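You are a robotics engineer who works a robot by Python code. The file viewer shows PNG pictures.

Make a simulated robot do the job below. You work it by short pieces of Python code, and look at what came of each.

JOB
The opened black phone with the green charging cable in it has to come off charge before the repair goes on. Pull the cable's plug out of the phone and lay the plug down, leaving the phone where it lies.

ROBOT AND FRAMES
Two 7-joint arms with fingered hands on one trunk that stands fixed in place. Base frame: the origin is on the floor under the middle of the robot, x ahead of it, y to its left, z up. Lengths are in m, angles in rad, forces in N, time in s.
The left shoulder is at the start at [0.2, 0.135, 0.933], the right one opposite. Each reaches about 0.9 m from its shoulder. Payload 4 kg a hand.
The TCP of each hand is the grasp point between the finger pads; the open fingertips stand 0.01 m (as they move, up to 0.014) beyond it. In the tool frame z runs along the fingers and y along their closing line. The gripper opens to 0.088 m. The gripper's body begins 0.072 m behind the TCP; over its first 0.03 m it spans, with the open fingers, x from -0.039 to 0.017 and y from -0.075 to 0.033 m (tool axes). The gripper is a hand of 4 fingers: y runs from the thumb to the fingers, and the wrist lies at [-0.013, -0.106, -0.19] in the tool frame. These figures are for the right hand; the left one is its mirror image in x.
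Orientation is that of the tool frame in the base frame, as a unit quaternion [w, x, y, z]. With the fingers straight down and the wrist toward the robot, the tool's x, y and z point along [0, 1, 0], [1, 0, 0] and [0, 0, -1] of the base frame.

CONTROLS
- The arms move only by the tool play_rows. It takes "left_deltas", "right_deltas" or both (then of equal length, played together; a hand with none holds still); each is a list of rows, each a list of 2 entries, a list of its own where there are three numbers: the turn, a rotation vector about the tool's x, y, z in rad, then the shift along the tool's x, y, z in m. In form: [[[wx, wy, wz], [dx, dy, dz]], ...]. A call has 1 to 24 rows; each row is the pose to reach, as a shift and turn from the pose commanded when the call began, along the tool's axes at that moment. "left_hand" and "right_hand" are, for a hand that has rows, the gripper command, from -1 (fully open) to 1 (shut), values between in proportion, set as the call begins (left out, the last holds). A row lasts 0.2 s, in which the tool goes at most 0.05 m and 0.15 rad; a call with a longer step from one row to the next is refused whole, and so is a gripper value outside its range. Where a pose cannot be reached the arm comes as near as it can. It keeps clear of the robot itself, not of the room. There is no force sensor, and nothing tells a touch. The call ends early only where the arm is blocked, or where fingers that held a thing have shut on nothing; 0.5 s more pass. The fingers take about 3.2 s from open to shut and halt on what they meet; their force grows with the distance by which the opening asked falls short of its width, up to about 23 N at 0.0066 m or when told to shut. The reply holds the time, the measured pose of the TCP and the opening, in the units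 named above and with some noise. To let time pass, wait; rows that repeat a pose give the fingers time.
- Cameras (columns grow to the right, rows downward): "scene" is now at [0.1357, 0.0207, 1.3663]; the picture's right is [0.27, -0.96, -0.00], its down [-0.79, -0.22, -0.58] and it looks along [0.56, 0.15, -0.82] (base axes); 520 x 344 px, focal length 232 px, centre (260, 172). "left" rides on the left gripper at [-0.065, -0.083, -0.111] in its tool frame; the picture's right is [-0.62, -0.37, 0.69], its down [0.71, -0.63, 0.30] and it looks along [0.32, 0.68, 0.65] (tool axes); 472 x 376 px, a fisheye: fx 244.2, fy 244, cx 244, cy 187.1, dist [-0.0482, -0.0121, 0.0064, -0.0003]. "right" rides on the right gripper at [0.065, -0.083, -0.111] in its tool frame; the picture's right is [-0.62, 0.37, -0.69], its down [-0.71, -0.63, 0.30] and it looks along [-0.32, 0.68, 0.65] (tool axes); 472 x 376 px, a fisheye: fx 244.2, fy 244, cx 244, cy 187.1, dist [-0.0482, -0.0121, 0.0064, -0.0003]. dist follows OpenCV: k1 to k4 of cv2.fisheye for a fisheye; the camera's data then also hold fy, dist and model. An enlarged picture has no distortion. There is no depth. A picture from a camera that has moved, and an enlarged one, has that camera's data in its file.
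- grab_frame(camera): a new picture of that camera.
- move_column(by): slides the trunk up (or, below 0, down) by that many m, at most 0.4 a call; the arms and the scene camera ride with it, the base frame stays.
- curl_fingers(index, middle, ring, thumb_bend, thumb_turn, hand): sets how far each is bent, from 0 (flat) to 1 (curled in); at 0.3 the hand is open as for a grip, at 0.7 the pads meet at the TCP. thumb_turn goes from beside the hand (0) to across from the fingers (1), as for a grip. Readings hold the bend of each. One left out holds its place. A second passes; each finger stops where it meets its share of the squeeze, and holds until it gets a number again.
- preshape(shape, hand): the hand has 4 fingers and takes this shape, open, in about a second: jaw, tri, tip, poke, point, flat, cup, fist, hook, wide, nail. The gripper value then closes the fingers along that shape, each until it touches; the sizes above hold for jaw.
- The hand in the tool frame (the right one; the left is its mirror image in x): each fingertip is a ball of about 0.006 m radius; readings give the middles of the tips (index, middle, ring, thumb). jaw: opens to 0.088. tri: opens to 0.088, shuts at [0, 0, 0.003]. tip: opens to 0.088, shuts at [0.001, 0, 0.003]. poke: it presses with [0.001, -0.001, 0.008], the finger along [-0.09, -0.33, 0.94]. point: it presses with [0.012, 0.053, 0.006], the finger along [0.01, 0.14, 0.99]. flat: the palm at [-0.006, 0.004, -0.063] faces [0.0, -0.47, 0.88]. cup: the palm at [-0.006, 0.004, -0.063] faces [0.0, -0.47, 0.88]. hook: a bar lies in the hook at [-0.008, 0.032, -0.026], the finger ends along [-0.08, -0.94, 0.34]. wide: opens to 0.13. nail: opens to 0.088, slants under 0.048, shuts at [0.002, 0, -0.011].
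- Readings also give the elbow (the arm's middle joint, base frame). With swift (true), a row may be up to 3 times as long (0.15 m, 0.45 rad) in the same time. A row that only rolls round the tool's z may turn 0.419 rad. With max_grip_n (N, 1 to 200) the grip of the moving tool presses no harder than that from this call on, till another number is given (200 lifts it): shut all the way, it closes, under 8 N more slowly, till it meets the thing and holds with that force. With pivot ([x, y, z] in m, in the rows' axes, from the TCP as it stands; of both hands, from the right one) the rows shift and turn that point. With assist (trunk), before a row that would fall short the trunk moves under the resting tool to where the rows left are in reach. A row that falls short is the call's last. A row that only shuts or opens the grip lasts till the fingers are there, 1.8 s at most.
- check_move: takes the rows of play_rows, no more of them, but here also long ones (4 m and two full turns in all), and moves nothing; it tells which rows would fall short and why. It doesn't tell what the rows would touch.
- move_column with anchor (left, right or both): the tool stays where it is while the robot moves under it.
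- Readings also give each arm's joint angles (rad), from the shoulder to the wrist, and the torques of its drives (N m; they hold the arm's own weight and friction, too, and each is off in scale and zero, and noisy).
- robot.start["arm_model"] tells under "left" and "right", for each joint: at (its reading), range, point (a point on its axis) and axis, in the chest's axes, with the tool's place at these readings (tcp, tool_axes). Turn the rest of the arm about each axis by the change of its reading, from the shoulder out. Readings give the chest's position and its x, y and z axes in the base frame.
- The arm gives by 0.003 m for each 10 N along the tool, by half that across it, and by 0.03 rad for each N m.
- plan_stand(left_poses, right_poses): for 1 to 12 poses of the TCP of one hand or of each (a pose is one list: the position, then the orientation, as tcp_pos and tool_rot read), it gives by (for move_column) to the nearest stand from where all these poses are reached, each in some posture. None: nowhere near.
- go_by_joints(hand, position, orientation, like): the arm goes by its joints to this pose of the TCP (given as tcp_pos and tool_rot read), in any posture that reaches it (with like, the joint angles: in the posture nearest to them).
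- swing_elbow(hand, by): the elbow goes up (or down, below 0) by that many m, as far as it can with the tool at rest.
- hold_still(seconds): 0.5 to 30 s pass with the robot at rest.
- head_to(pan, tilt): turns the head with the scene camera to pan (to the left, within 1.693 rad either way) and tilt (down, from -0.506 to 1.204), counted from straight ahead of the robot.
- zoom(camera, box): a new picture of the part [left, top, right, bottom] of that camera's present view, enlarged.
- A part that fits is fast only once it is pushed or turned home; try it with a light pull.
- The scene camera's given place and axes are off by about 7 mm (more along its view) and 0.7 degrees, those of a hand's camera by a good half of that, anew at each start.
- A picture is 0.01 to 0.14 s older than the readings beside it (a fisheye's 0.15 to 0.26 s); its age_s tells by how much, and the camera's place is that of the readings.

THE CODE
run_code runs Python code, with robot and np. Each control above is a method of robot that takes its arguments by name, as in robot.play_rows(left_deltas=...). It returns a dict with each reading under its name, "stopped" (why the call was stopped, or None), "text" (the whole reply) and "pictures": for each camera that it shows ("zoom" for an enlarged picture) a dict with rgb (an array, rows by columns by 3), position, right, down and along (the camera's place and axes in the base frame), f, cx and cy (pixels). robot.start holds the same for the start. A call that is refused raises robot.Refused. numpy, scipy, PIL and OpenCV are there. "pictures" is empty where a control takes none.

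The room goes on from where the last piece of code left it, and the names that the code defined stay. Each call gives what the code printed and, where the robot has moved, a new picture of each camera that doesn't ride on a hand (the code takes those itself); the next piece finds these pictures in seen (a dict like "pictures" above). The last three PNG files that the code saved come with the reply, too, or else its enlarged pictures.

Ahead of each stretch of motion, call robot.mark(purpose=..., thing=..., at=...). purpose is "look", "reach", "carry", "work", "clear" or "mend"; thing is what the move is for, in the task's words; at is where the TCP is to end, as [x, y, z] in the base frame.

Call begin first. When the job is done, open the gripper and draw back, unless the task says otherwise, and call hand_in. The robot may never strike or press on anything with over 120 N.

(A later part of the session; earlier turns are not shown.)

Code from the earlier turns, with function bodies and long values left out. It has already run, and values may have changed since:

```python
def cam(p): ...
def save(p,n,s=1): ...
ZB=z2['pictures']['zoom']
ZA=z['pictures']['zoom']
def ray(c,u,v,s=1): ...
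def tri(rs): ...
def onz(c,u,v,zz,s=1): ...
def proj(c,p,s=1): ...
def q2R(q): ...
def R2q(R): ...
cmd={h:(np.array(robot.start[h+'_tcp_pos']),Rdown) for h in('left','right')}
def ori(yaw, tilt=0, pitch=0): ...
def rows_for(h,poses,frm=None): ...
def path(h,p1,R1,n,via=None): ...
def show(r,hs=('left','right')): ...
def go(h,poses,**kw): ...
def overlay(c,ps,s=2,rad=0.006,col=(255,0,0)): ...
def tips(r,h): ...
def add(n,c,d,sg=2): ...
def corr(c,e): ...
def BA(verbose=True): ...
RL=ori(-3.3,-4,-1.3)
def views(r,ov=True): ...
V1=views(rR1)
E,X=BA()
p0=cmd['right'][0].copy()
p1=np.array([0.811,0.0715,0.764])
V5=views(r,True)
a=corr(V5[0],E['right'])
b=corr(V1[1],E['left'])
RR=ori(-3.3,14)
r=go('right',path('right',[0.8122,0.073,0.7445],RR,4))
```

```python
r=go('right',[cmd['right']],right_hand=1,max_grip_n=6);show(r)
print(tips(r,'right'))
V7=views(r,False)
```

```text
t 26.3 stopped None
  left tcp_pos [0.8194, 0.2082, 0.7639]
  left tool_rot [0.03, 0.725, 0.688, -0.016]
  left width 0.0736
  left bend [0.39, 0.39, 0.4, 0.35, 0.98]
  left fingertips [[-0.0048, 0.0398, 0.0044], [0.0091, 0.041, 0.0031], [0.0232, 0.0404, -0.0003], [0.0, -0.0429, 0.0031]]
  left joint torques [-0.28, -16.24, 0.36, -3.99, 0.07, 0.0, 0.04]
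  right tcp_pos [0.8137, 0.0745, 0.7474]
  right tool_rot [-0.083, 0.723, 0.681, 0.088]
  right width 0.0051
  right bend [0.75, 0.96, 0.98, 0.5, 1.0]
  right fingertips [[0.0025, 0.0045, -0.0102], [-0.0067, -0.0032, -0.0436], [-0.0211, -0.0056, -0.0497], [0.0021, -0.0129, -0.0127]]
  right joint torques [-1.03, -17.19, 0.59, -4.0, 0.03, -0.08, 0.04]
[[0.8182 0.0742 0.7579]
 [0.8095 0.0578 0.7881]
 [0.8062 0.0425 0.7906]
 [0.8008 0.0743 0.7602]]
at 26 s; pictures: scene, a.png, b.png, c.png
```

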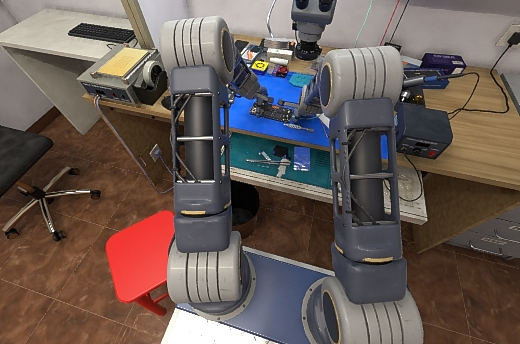

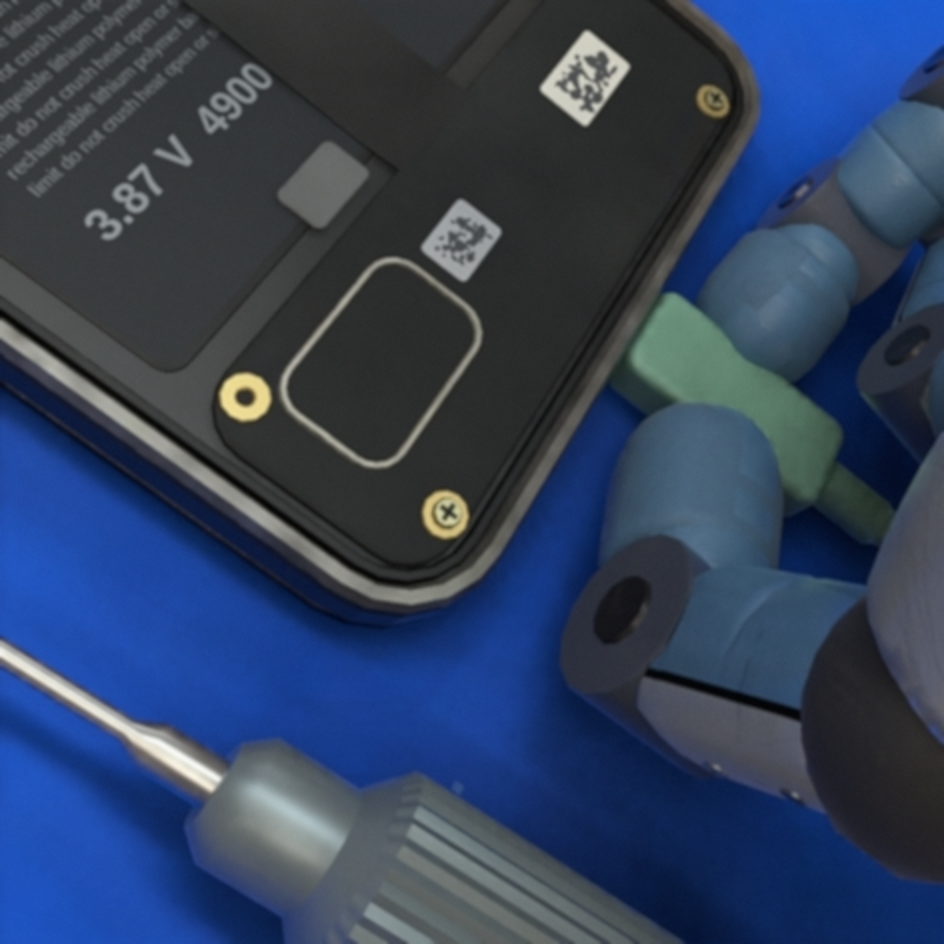

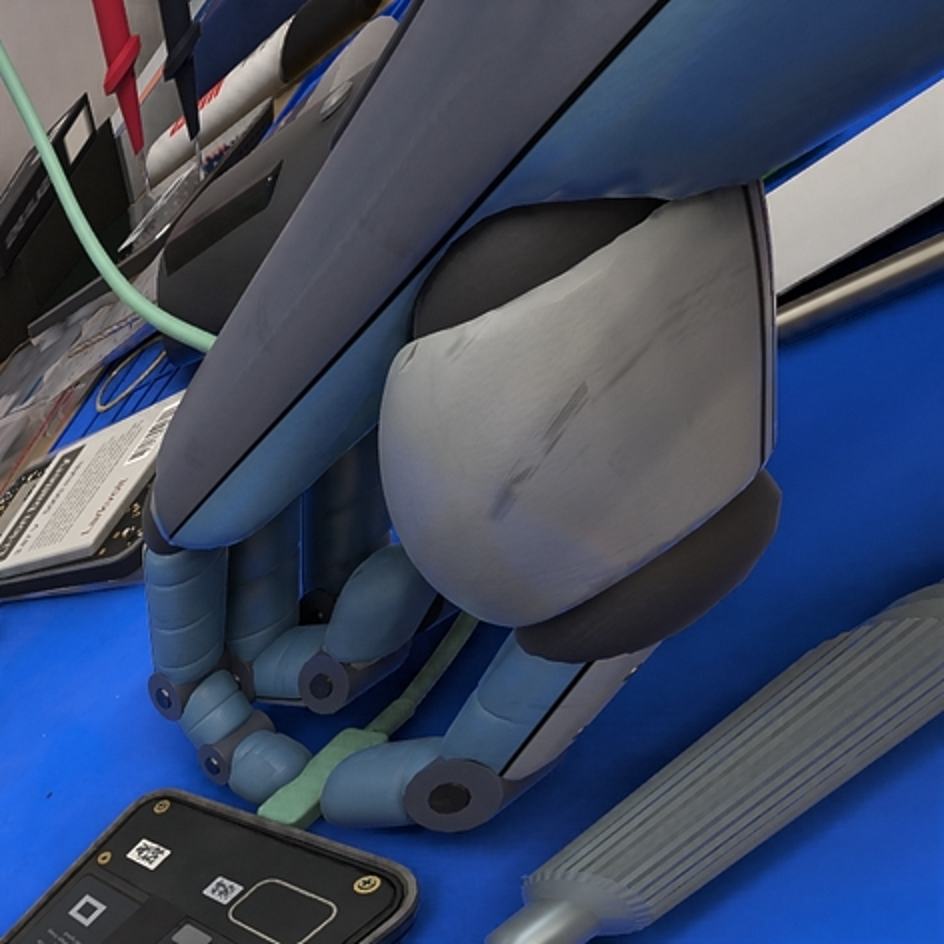

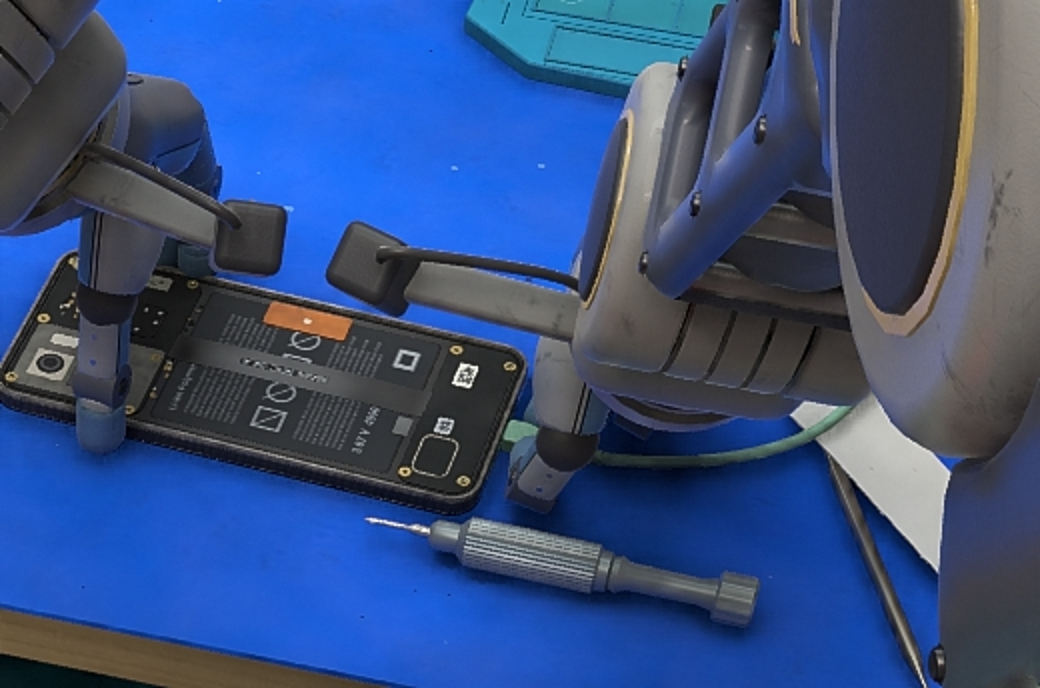

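```python
u=np.array([-np.sin(np.radians(3.3)),-np.cos(np.radians(3.3)),0])
robot.mark(purpose='work',thing="green cable's plug (pull it out of the phone)",at=[0.812,0.045,0.748])
pg=cmd['right'][0].copy()
r=go('right',[(pg+u*d,RR) for d in (0.0002,0.001,0.003,0.0055,0.008)],right_hand=1,max_grip_n=12);show(r)
print(tips(r,'right'))
V8=views(r,False)
```

```text
t 27.8 stopped None
  left tcp_pos [0.8196, 0.2068, 0.7624]
  left tool_rot [0.033, 0.728, 0.684, -0.015]
  left width 0.0732
  left bend [0.39, 0.39, 0.4, 0.35, 0.98]
  left fingertips [[-0.0069, 0.0398, 0.0035], [0.0089, 0.0399, 0.0036], [0.0232, 0.0404, -0.0003], [-0.0014, -0.0436, 0.0029]]
  left joint torques [0.42, -16.98, -1.1, -4.53, -0.06, -0.57, 0.05]
  right tcp_pos [0.8121, 0.0711, 0.7478]
  right tool_rot [-0.083, 0.722, 0.682, 0.087]
  right width 0.0043
  right bend [0.76, 1.0, 1.0, 0.5, 1.0]
  right fingertips [[0.0032, 0.0052, -0.0109], [-0.0075, -0.0018, -0.0489], [-0.0203, -0.0036, -0.055], [0.0032, -0.0128, -0.0123]]
  right joint torques [4.16, -16.51, -4.06, -2.34, -0.21, 0.36, -0.15]
[[0.8173 0.0713 0.7591]
 [0.8093 0.0523 0.7935]
 [0.8067 0.0385 0.7964]
 [0.7993 0.072  0.7605]]
at 28 s; pictures: scene, a.png, b.png, c.png
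```

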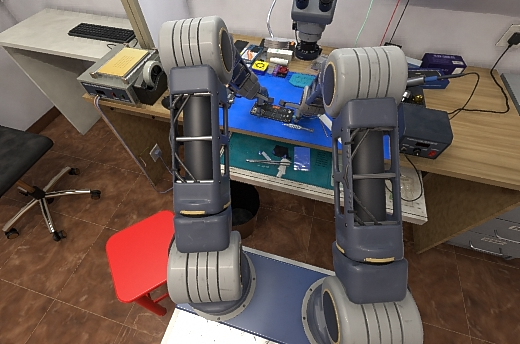

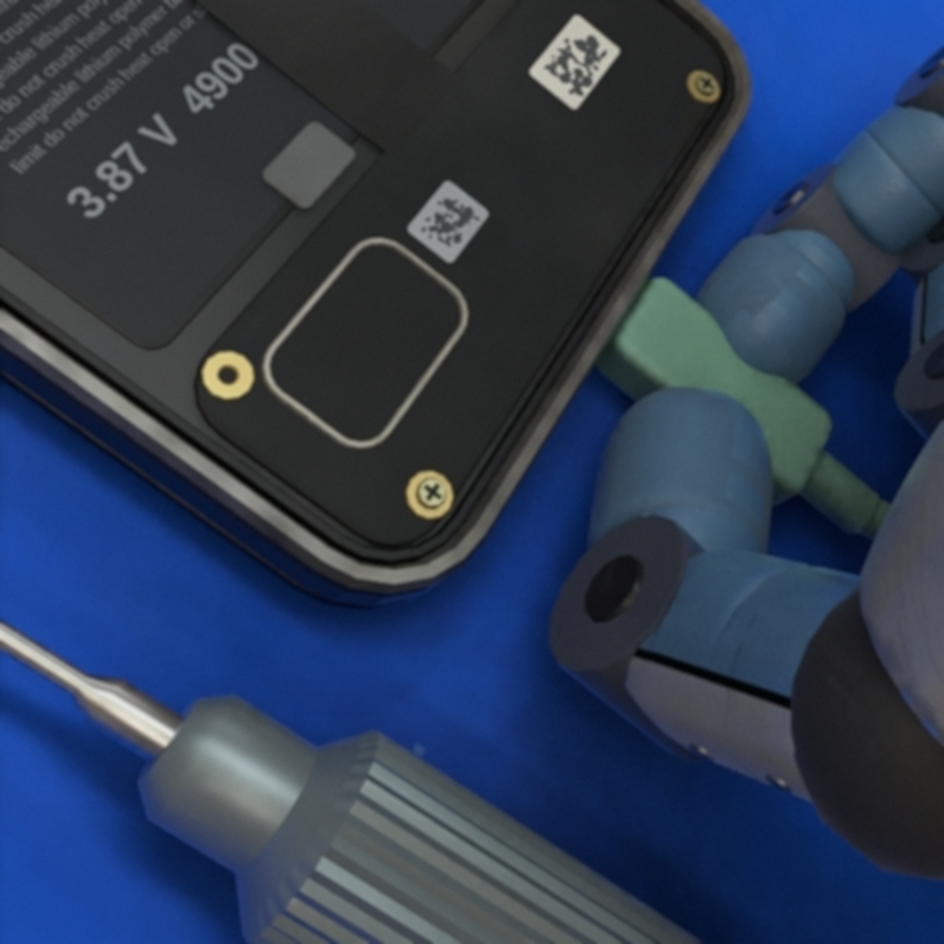

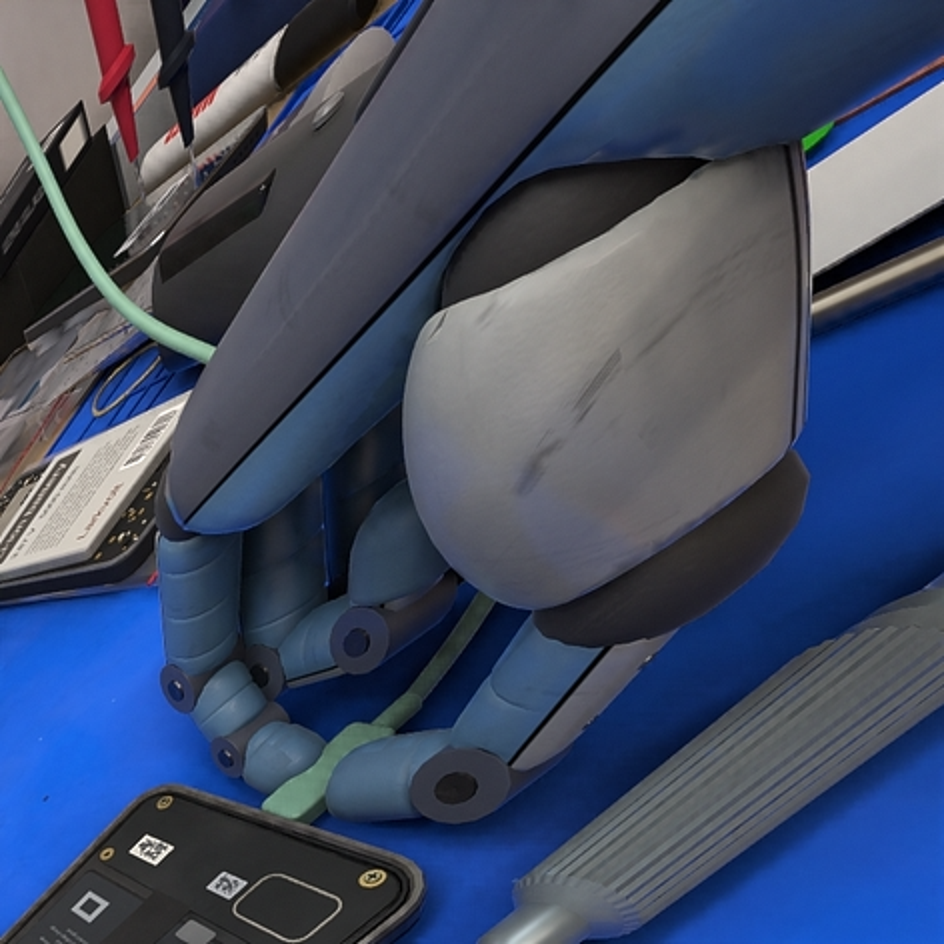

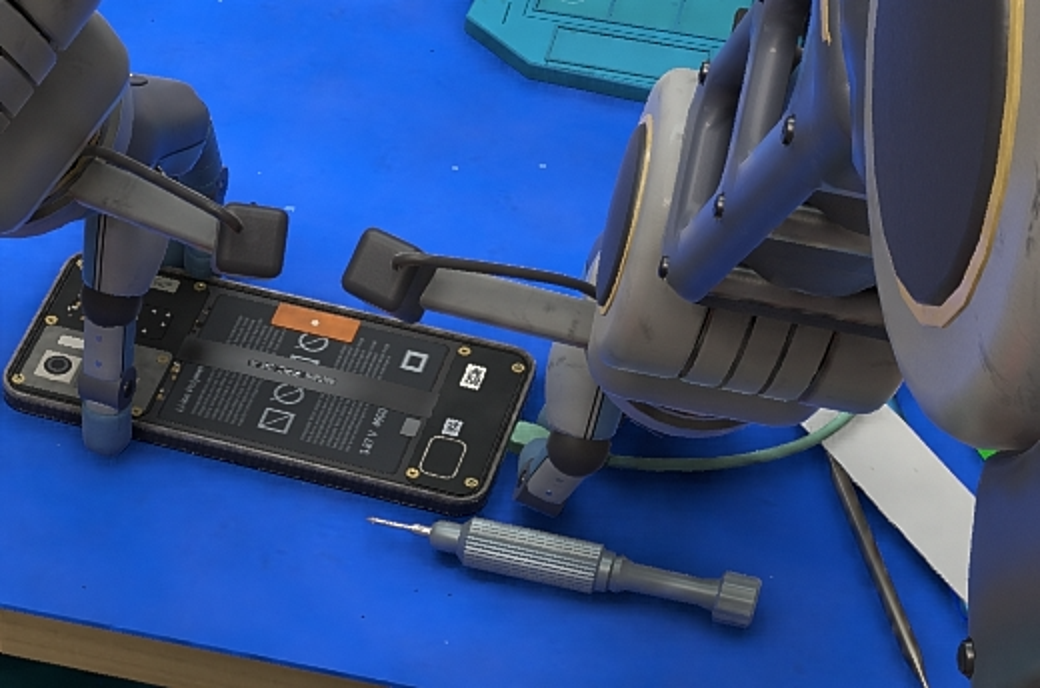

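```python
r=go('right',[(pg+u*d,RR) for d in (0.010,0.0125,0.015,0.0175,0.020)],right_hand=1,max_grip_n=14);show(r)
print(tips(r,'right'))
V9=views(r,False)
```

```text
t 29.1 stopped None
  left tcp_pos [0.82, 0.205, 0.7632]
  left tool_rot [0.033, 0.729, 0.684, -0.016]
  left width 0.0738
  left bend [0.39, 0.39, 0.39, 0.35, 0.98]
  left fingertips [[-0.0047, 0.0402, 0.0047], [0.008, 0.04, 0.0029], [0.0232, 0.0404, -0.0003], [-0.0017, -0.043, 0.003]]
  left joint torques [1.94, -17.02, -1.18, -4.69, -0.01, -0.81, -0.04]
  right tcp_pos [0.8103, 0.0539, 0.7478]
  right tool_rot [-0.082, 0.722, 0.682, 0.087]
  right width 0.0034
  right bend [0.76, 1.0, 1.0, 0.5, 1.0]
  right fingertips [[0.0036, 0.0037, -0.0096], [-0.0075, -0.0018, -0.0489], [-0.0203, -0.0036, -0.055], [0.0021, -0.0137, -0.0119]]
  right joint torques [0.46, -17.45, -0.28, -3.88, -0.07, -0.13, -0.04]
[[0.8141 0.0549 0.758 ]
 [0.8074 0.0351 0.7935]
 [0.8048 0.0214 0.7964]
 [0.7966 0.0539 0.7599]]
at 29 s; pictures: scene, a.png, b.png, c.png
```

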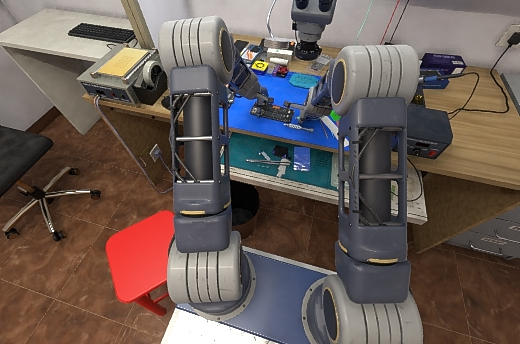

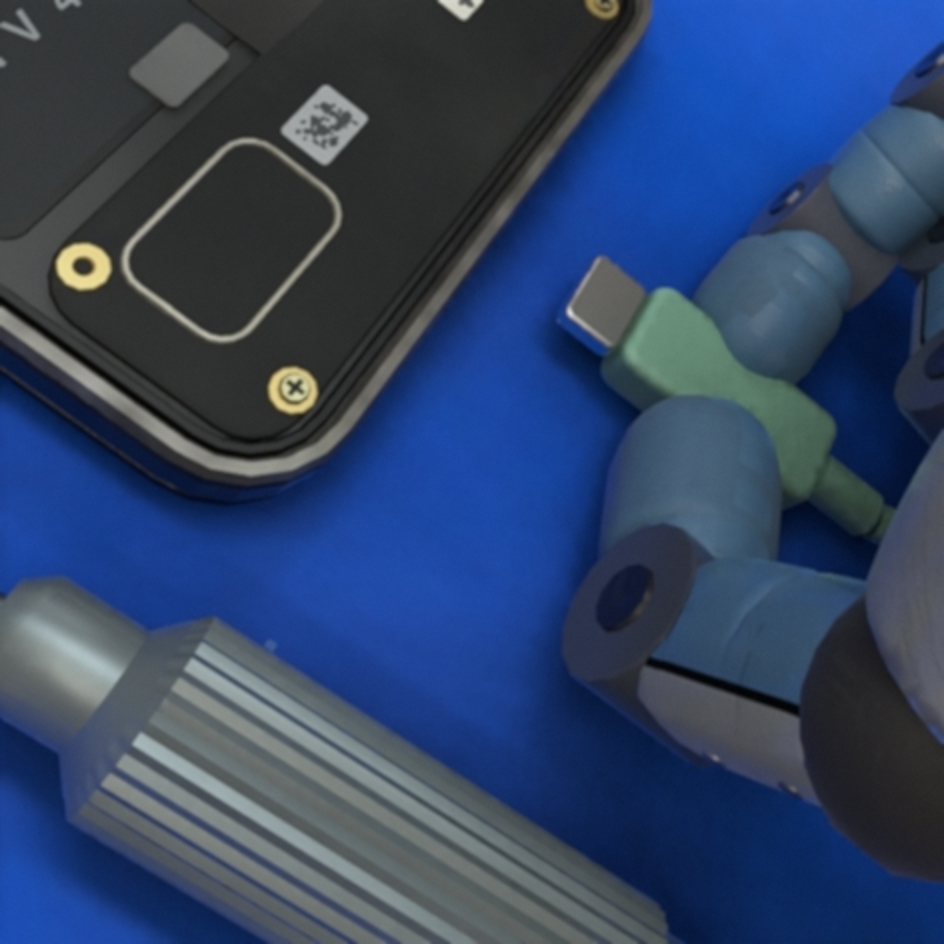

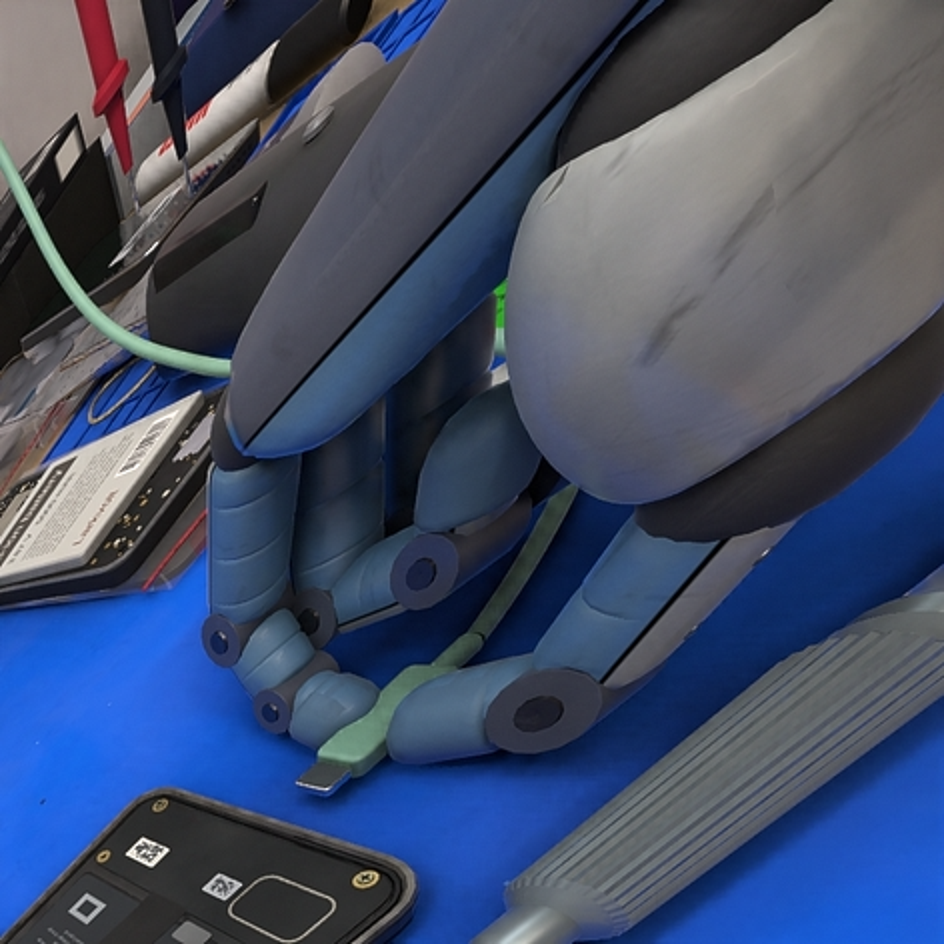

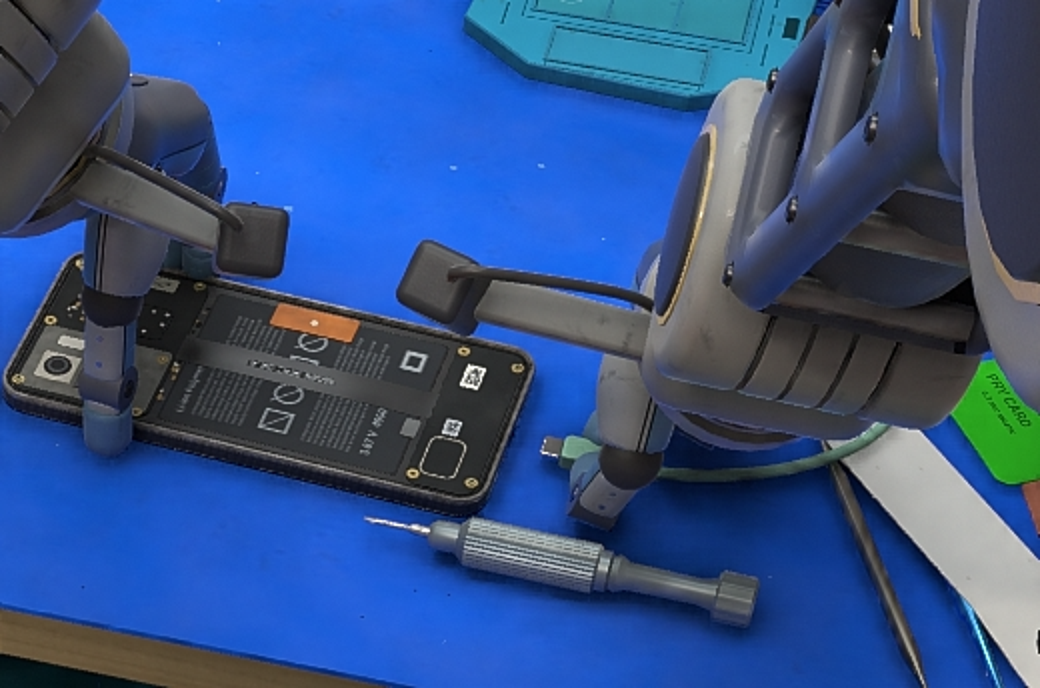

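```python
robot.mark(purpose='carry',thing="green cable's plug (lay it on the mat)",at=[0.814,0.029,0.747])
RR2=ori(3,14)
r=go('right',path('right',[0.814,0.029,0.7448],RR2,6,via=[0.811,0.041,0.757]));show(r)
print(tips(r,'right'))
V10=views(r,False)
save(robot.grab_frame(camera='right')['pictures']['right'],'a.png',2)
```

```text
t 30.8 stopped None
  left tcp_pos [0.8199, 0.2051, 0.7632]
  left tool_rot [0.032, 0.728, 0.685, -0.016]
  left width 0.0739
  left bend [0.39, 0.39, 0.39, 0.35, 0.98]
  left fingertips [[-0.0047, 0.0402, 0.0047], [0.008, 0.04, 0.0029], [0.0218, 0.0398, 0.0], [-0.0017, -0.043, 0.003]]
  left joint torques [1.01, -17.36, -1.4, -4.54, -0.03, -0.6, -0.05]
  right tcp_pos [0.8122, 0.0316, 0.748]
  right tool_rot [-0.088, 0.683, 0.721, 0.084]
  right width 0.0035
  right bend [0.75, 1.0, 1.0, 0.5, 1.0]
  right fingertips [[0.0052, 0.0046, -0.0101], [-0.0075, -0.0018, -0.0489], [-0.0203, -0.0036, -0.055], [0.0009, -0.0132, -0.0112]]
  right joint torques [0.32, -16.43, 0.85, -4.53, -0.02, -0.32, 0.0]
[[ 0.8166  0.0345  0.7591]
 [ 0.8114  0.0124  0.7936]
 [ 0.8103 -0.0015  0.7965]
 [ 0.7991  0.0291  0.7591]]
at 31 s; pictures: scene, b.png, c.png, a.png
```

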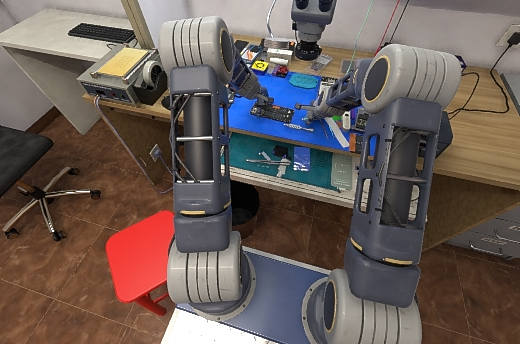

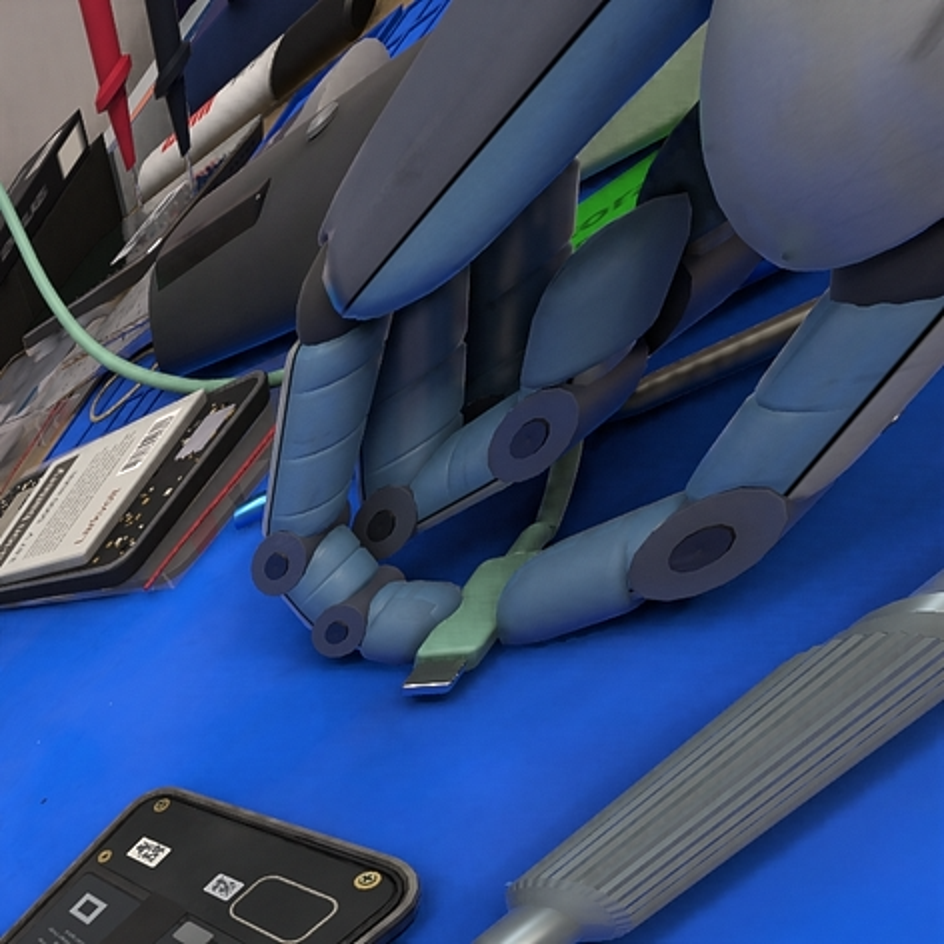

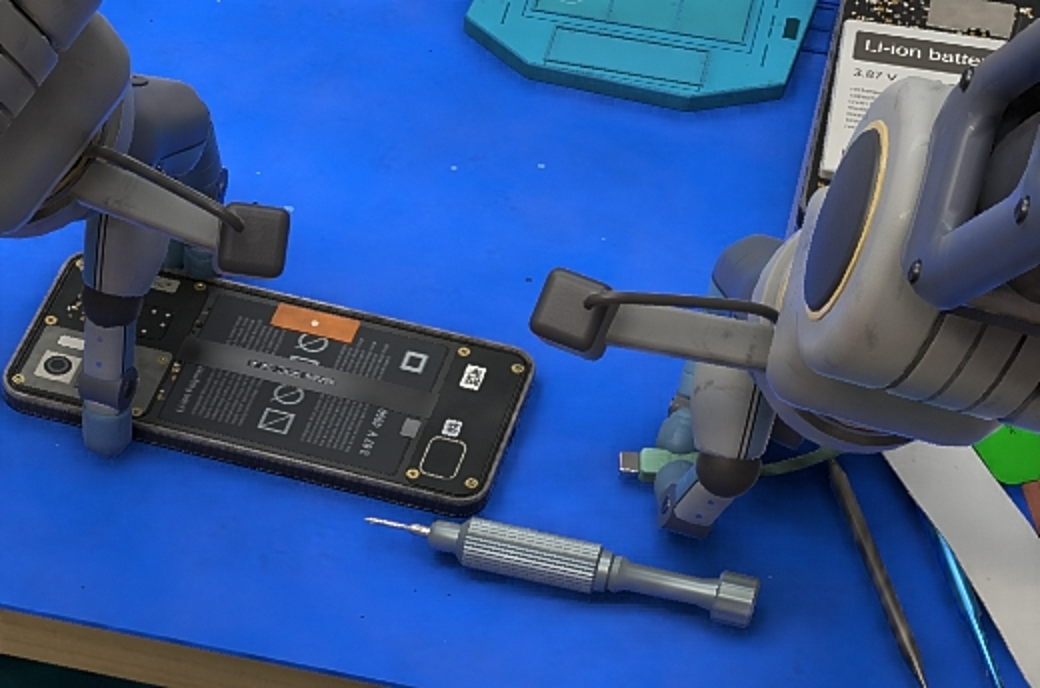

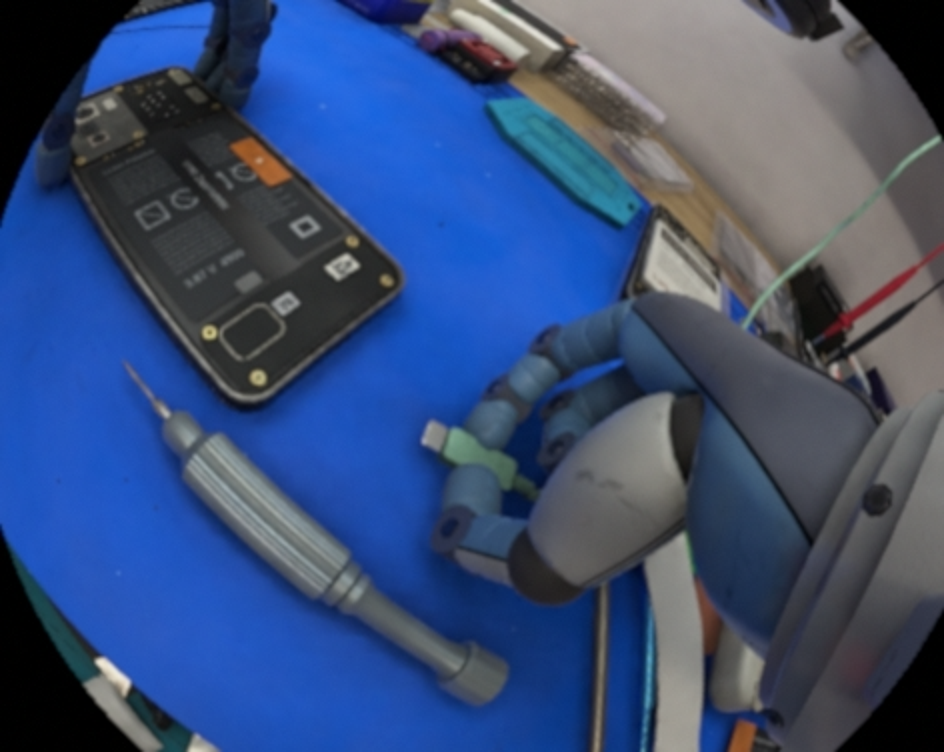

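```python
def go2(pl,pr,**kw):
    r=robot.play_rows(left_deltas=rows_for('left',pl),right_deltas=rows_for('right',pr),**kw)
    cmd['left']=(np.array(pl[-1][0]),pl[-1][1]);cmd['right']=(np.array(pr[-1][0]),pr[-1][1]);return r
robot.mark(purpose='clear',thing="green cable's plug and the phone",at=[0.70,-0.04,0.88])
pl,pr=cmd['left'][0].copy(),cmd['right'][0].copy()
r=go2([(pl+[0,0,d],RL) for d in (0,0.0005,0.001,0.002)],[(pr+[0,0,d],RR2) for d in (0,0.0005,0.001,0.002)],left_hand=-1,right_hand=0.45);show(r)
V11=views(r,False)
```

```text
t 33.7 stopped None
  left tcp_pos [0.8201, 0.2074, 0.7627]
  left tool_rot [0.031, 0.726, 0.687, -0.015]
  left width 0.0803
  left bend [0.31, 0.32, 0.3, 0.35, 0.97]
  left fingertips [[-0.0054, 0.0491, 0.0017], [0.0095, 0.0481, 0.0041], [0.0228, 0.0498, 0.0004], [0.0002, -0.0513, 0.0015]]
  left joint torques [-0.6, -19.74, 0.7, -5.39, 0.09, -0.05, 0.01]
  right tcp_pos [0.8137, 0.0307, 0.7487]
  right tool_rot [-0.089, 0.683, 0.721, 0.083]
  right width 0.0267
  right bend [0.69, 0.93, 0.95, 0.5, 1.0]
  right fingertips [[0.0013, 0.019, -0.0095], [-0.0073, -0.0023, -0.0403], [-0.0205, -0.0062, -0.0472], [0.0019, -0.0202, -0.0112]]
  right joint torques [-0.71, -17.83, 1.16, -4.23, 0.03, -0.08, 0.04]
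at 35 s; pictures: scene, a.png, b.png, c.png
```

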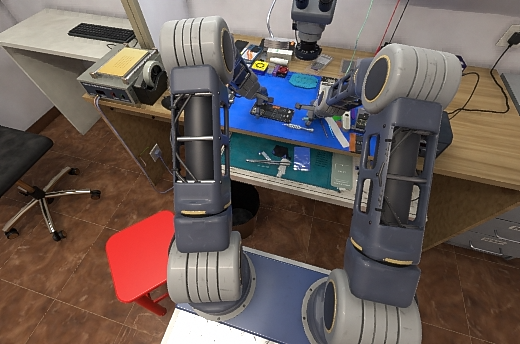

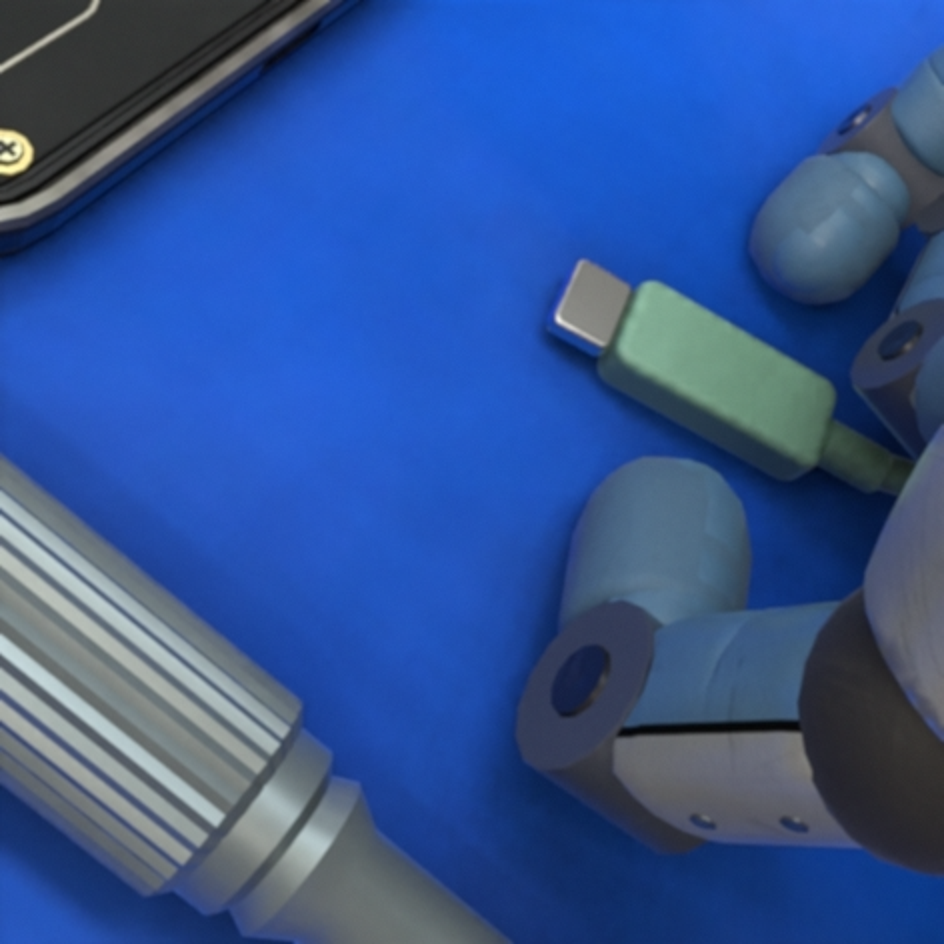

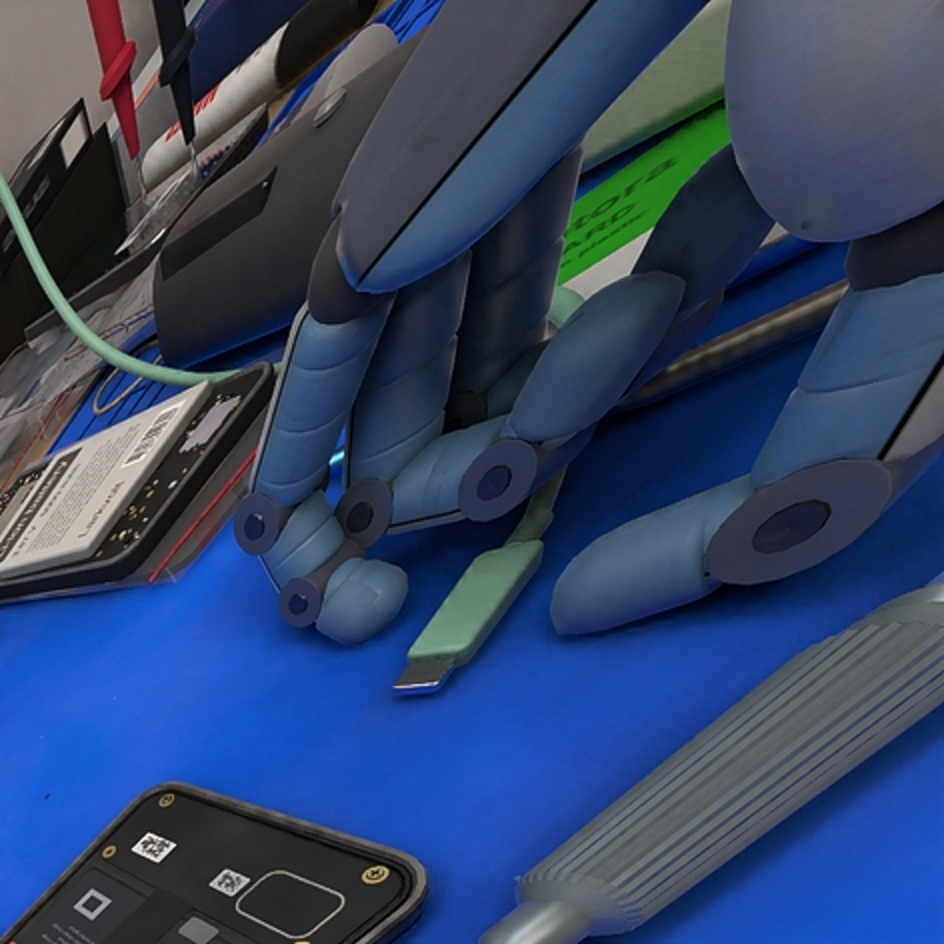

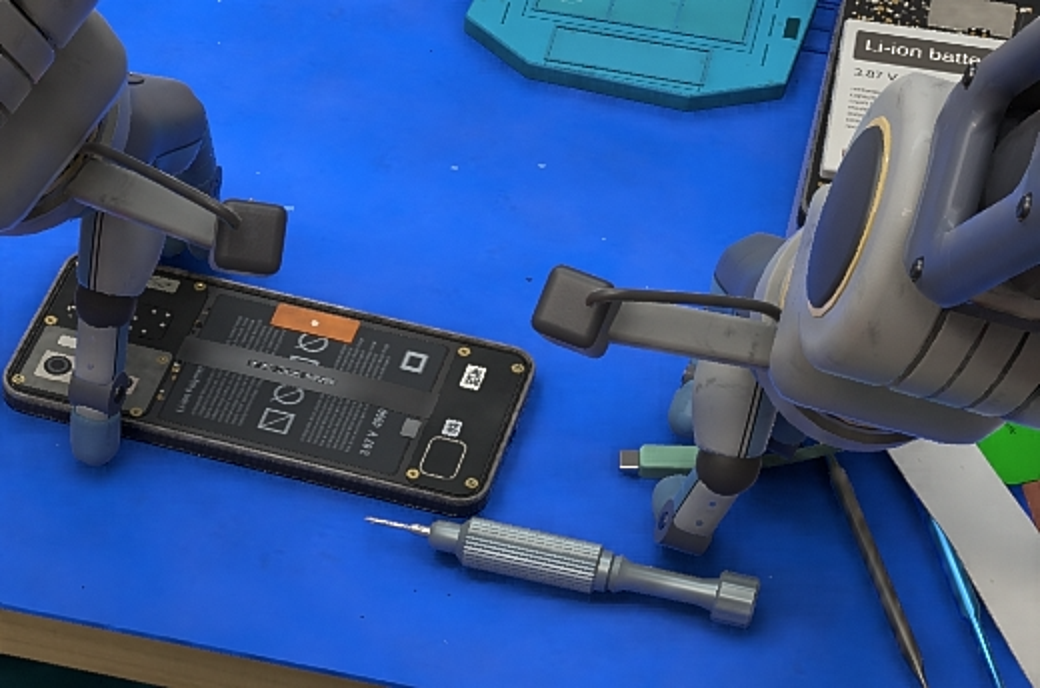

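```python
robot.mark(purpose='clear',thing="green cable's plug and the phone",at=[0.64,-0.12,0.90])
r=go2(path('left',cmd['left'][0]+[0,0,0.045],RL,3),path('right',cmd['right'][0]+[0,0,0.05],RR2,3));print(r['stopped'],r['left_tcp_pos'],r['right_tcp_pos'])
if r['stopped'] is None:
    r=go2(path('left',[0.66,0.26,0.91],ori(0),9,via=[0.79,0.215,0.88]),path('right',[0.64,-0.12,0.90],ori(0,5),9,via=[0.77,-0.01,0.88]),right_hand=-1);show(r)
F1=robot.zoom(camera='scene',box=[180,20,440,192])['pictures']['zoom']
F2=robot.zoom(camera='scene',box=[243,85,333,145])['pictures']['zoom']
F3=robot.grab_frame(camera='right')['pictures']['right']
save(np.vstack([ZA['rgb'],F1['rgb']]),'a.png',2);save(np.vstack([ZB['rgb'],F2['rgb']]),'b.png',2);save(F3,'c.png',2)
```

```text
None [0.8204, 0.2081, 0.8061] [0.8133, 0.0289, 0.7976]
t 38.9 stopped None
  left tcp_pos [0.6564, 0.2617, 0.9112]
  left tool_rot [0.001, 0.707, 0.708, -0.001]
  left width 0.0797
  left bend [0.31, 0.31, 0.3, 0.35, 0.97]
  left fingertips [[-0.0054, 0.0491, 0.0017], [0.0097, 0.0483, 0.0033], [0.0228, 0.0498, 0.0004], [0.0002, -0.0513, 0.0015]]
  left joint torques [-0.35, -12.03, -0.66, -5.49, 0.12, -0.19, 0.0]
  right tcp_pos [0.6375, -0.1174, 0.9031]
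  right tool_rot [-0.032, 0.706, 0.706, 0.031]
  right width 0.083
  right bend [0.31, 0.93, 0.95, 0.34, 0.97]
  right fingertips [[-0.0005, 0.0483, 0.0021], [-0.0073, -0.0023, -0.0403], [-0.0205, -0.0062, -0.0472], [0.0001, -0.05, 0.0007]]
  right joint torques [-1.05, -8.26, 0.32, -6.05, 0.01, -0.32, 0.13]
at 40 s; pictures: scene, a.png, b.png, c.png
```

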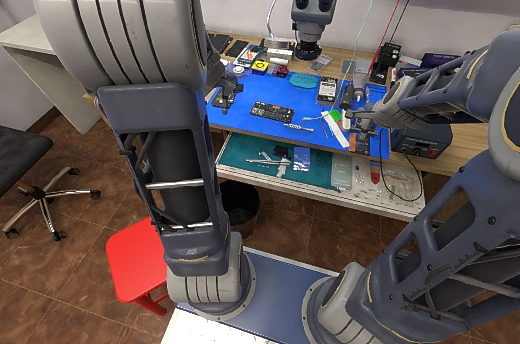

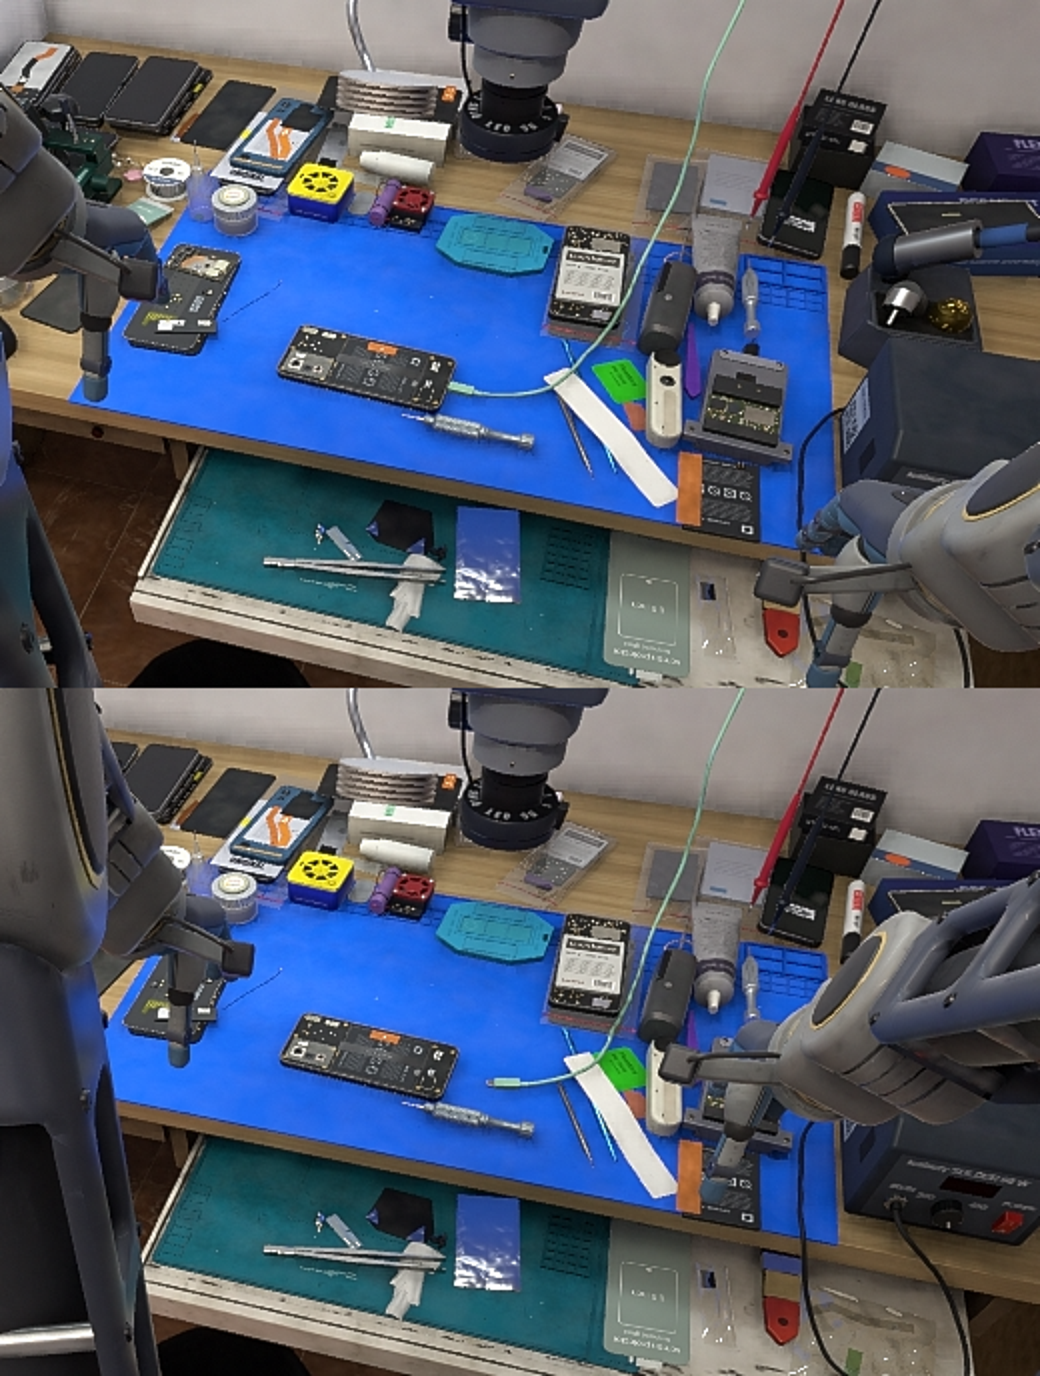

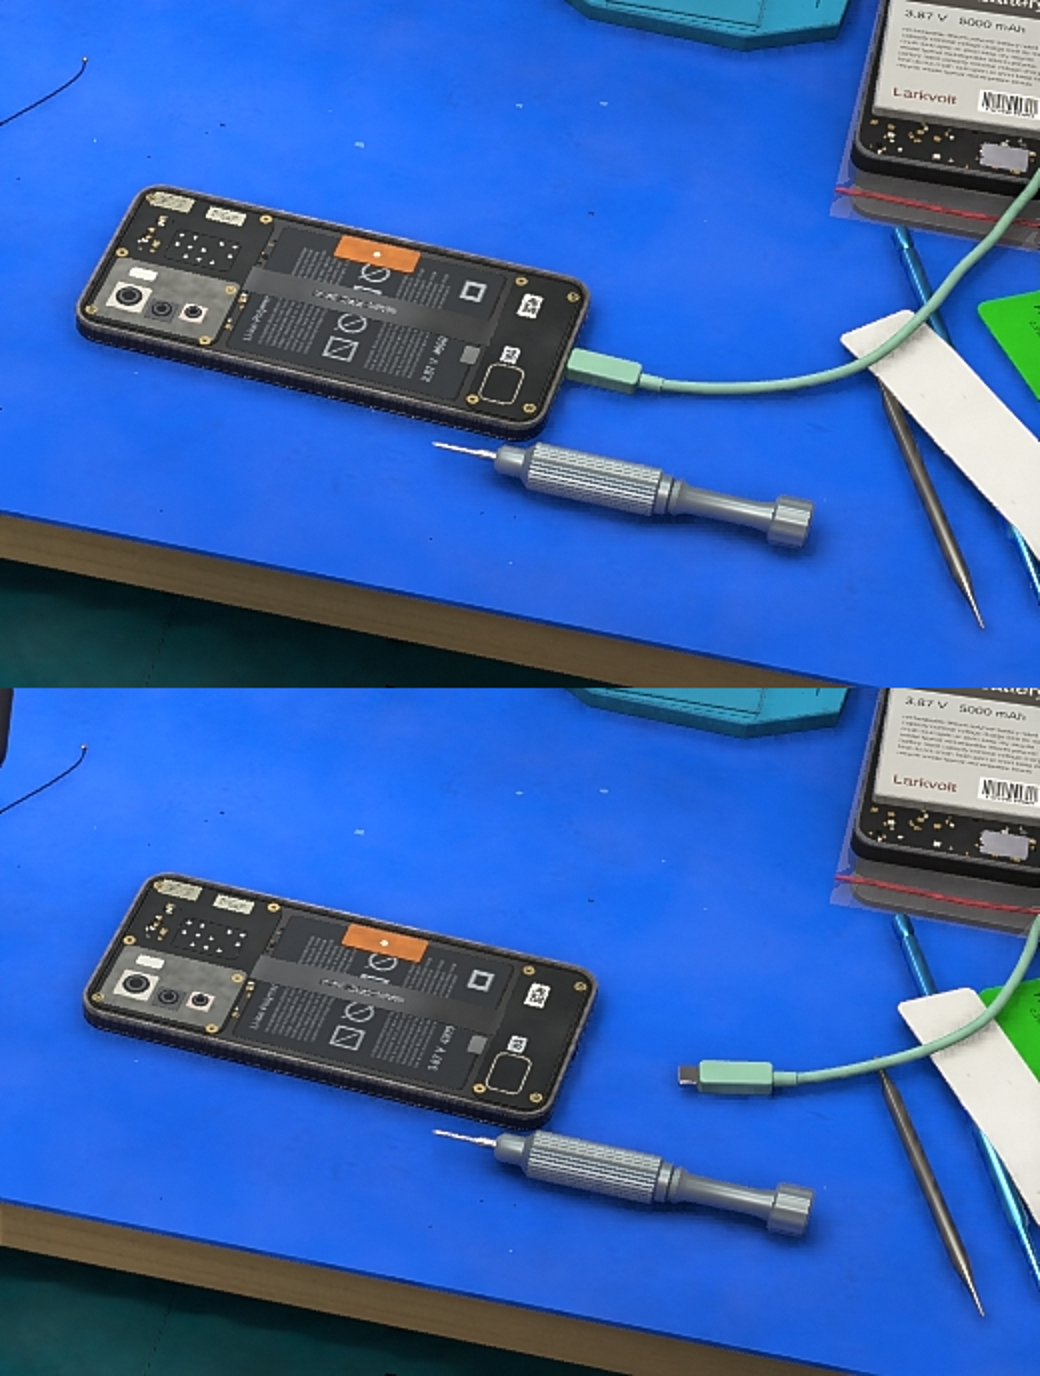

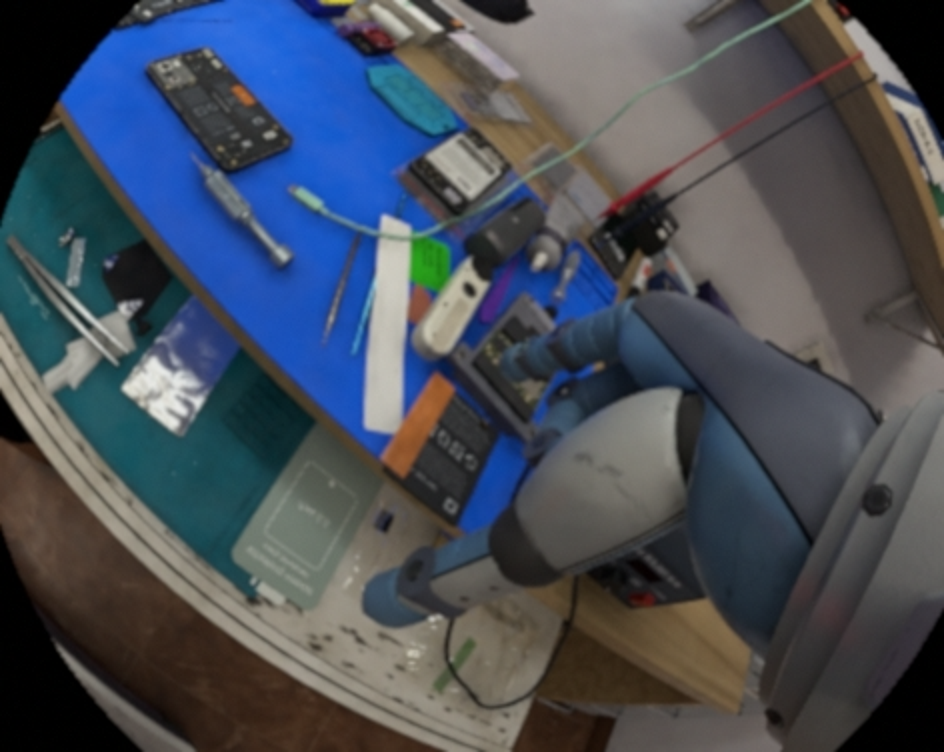

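Request:
hand_in()

```text
Handed in.
```

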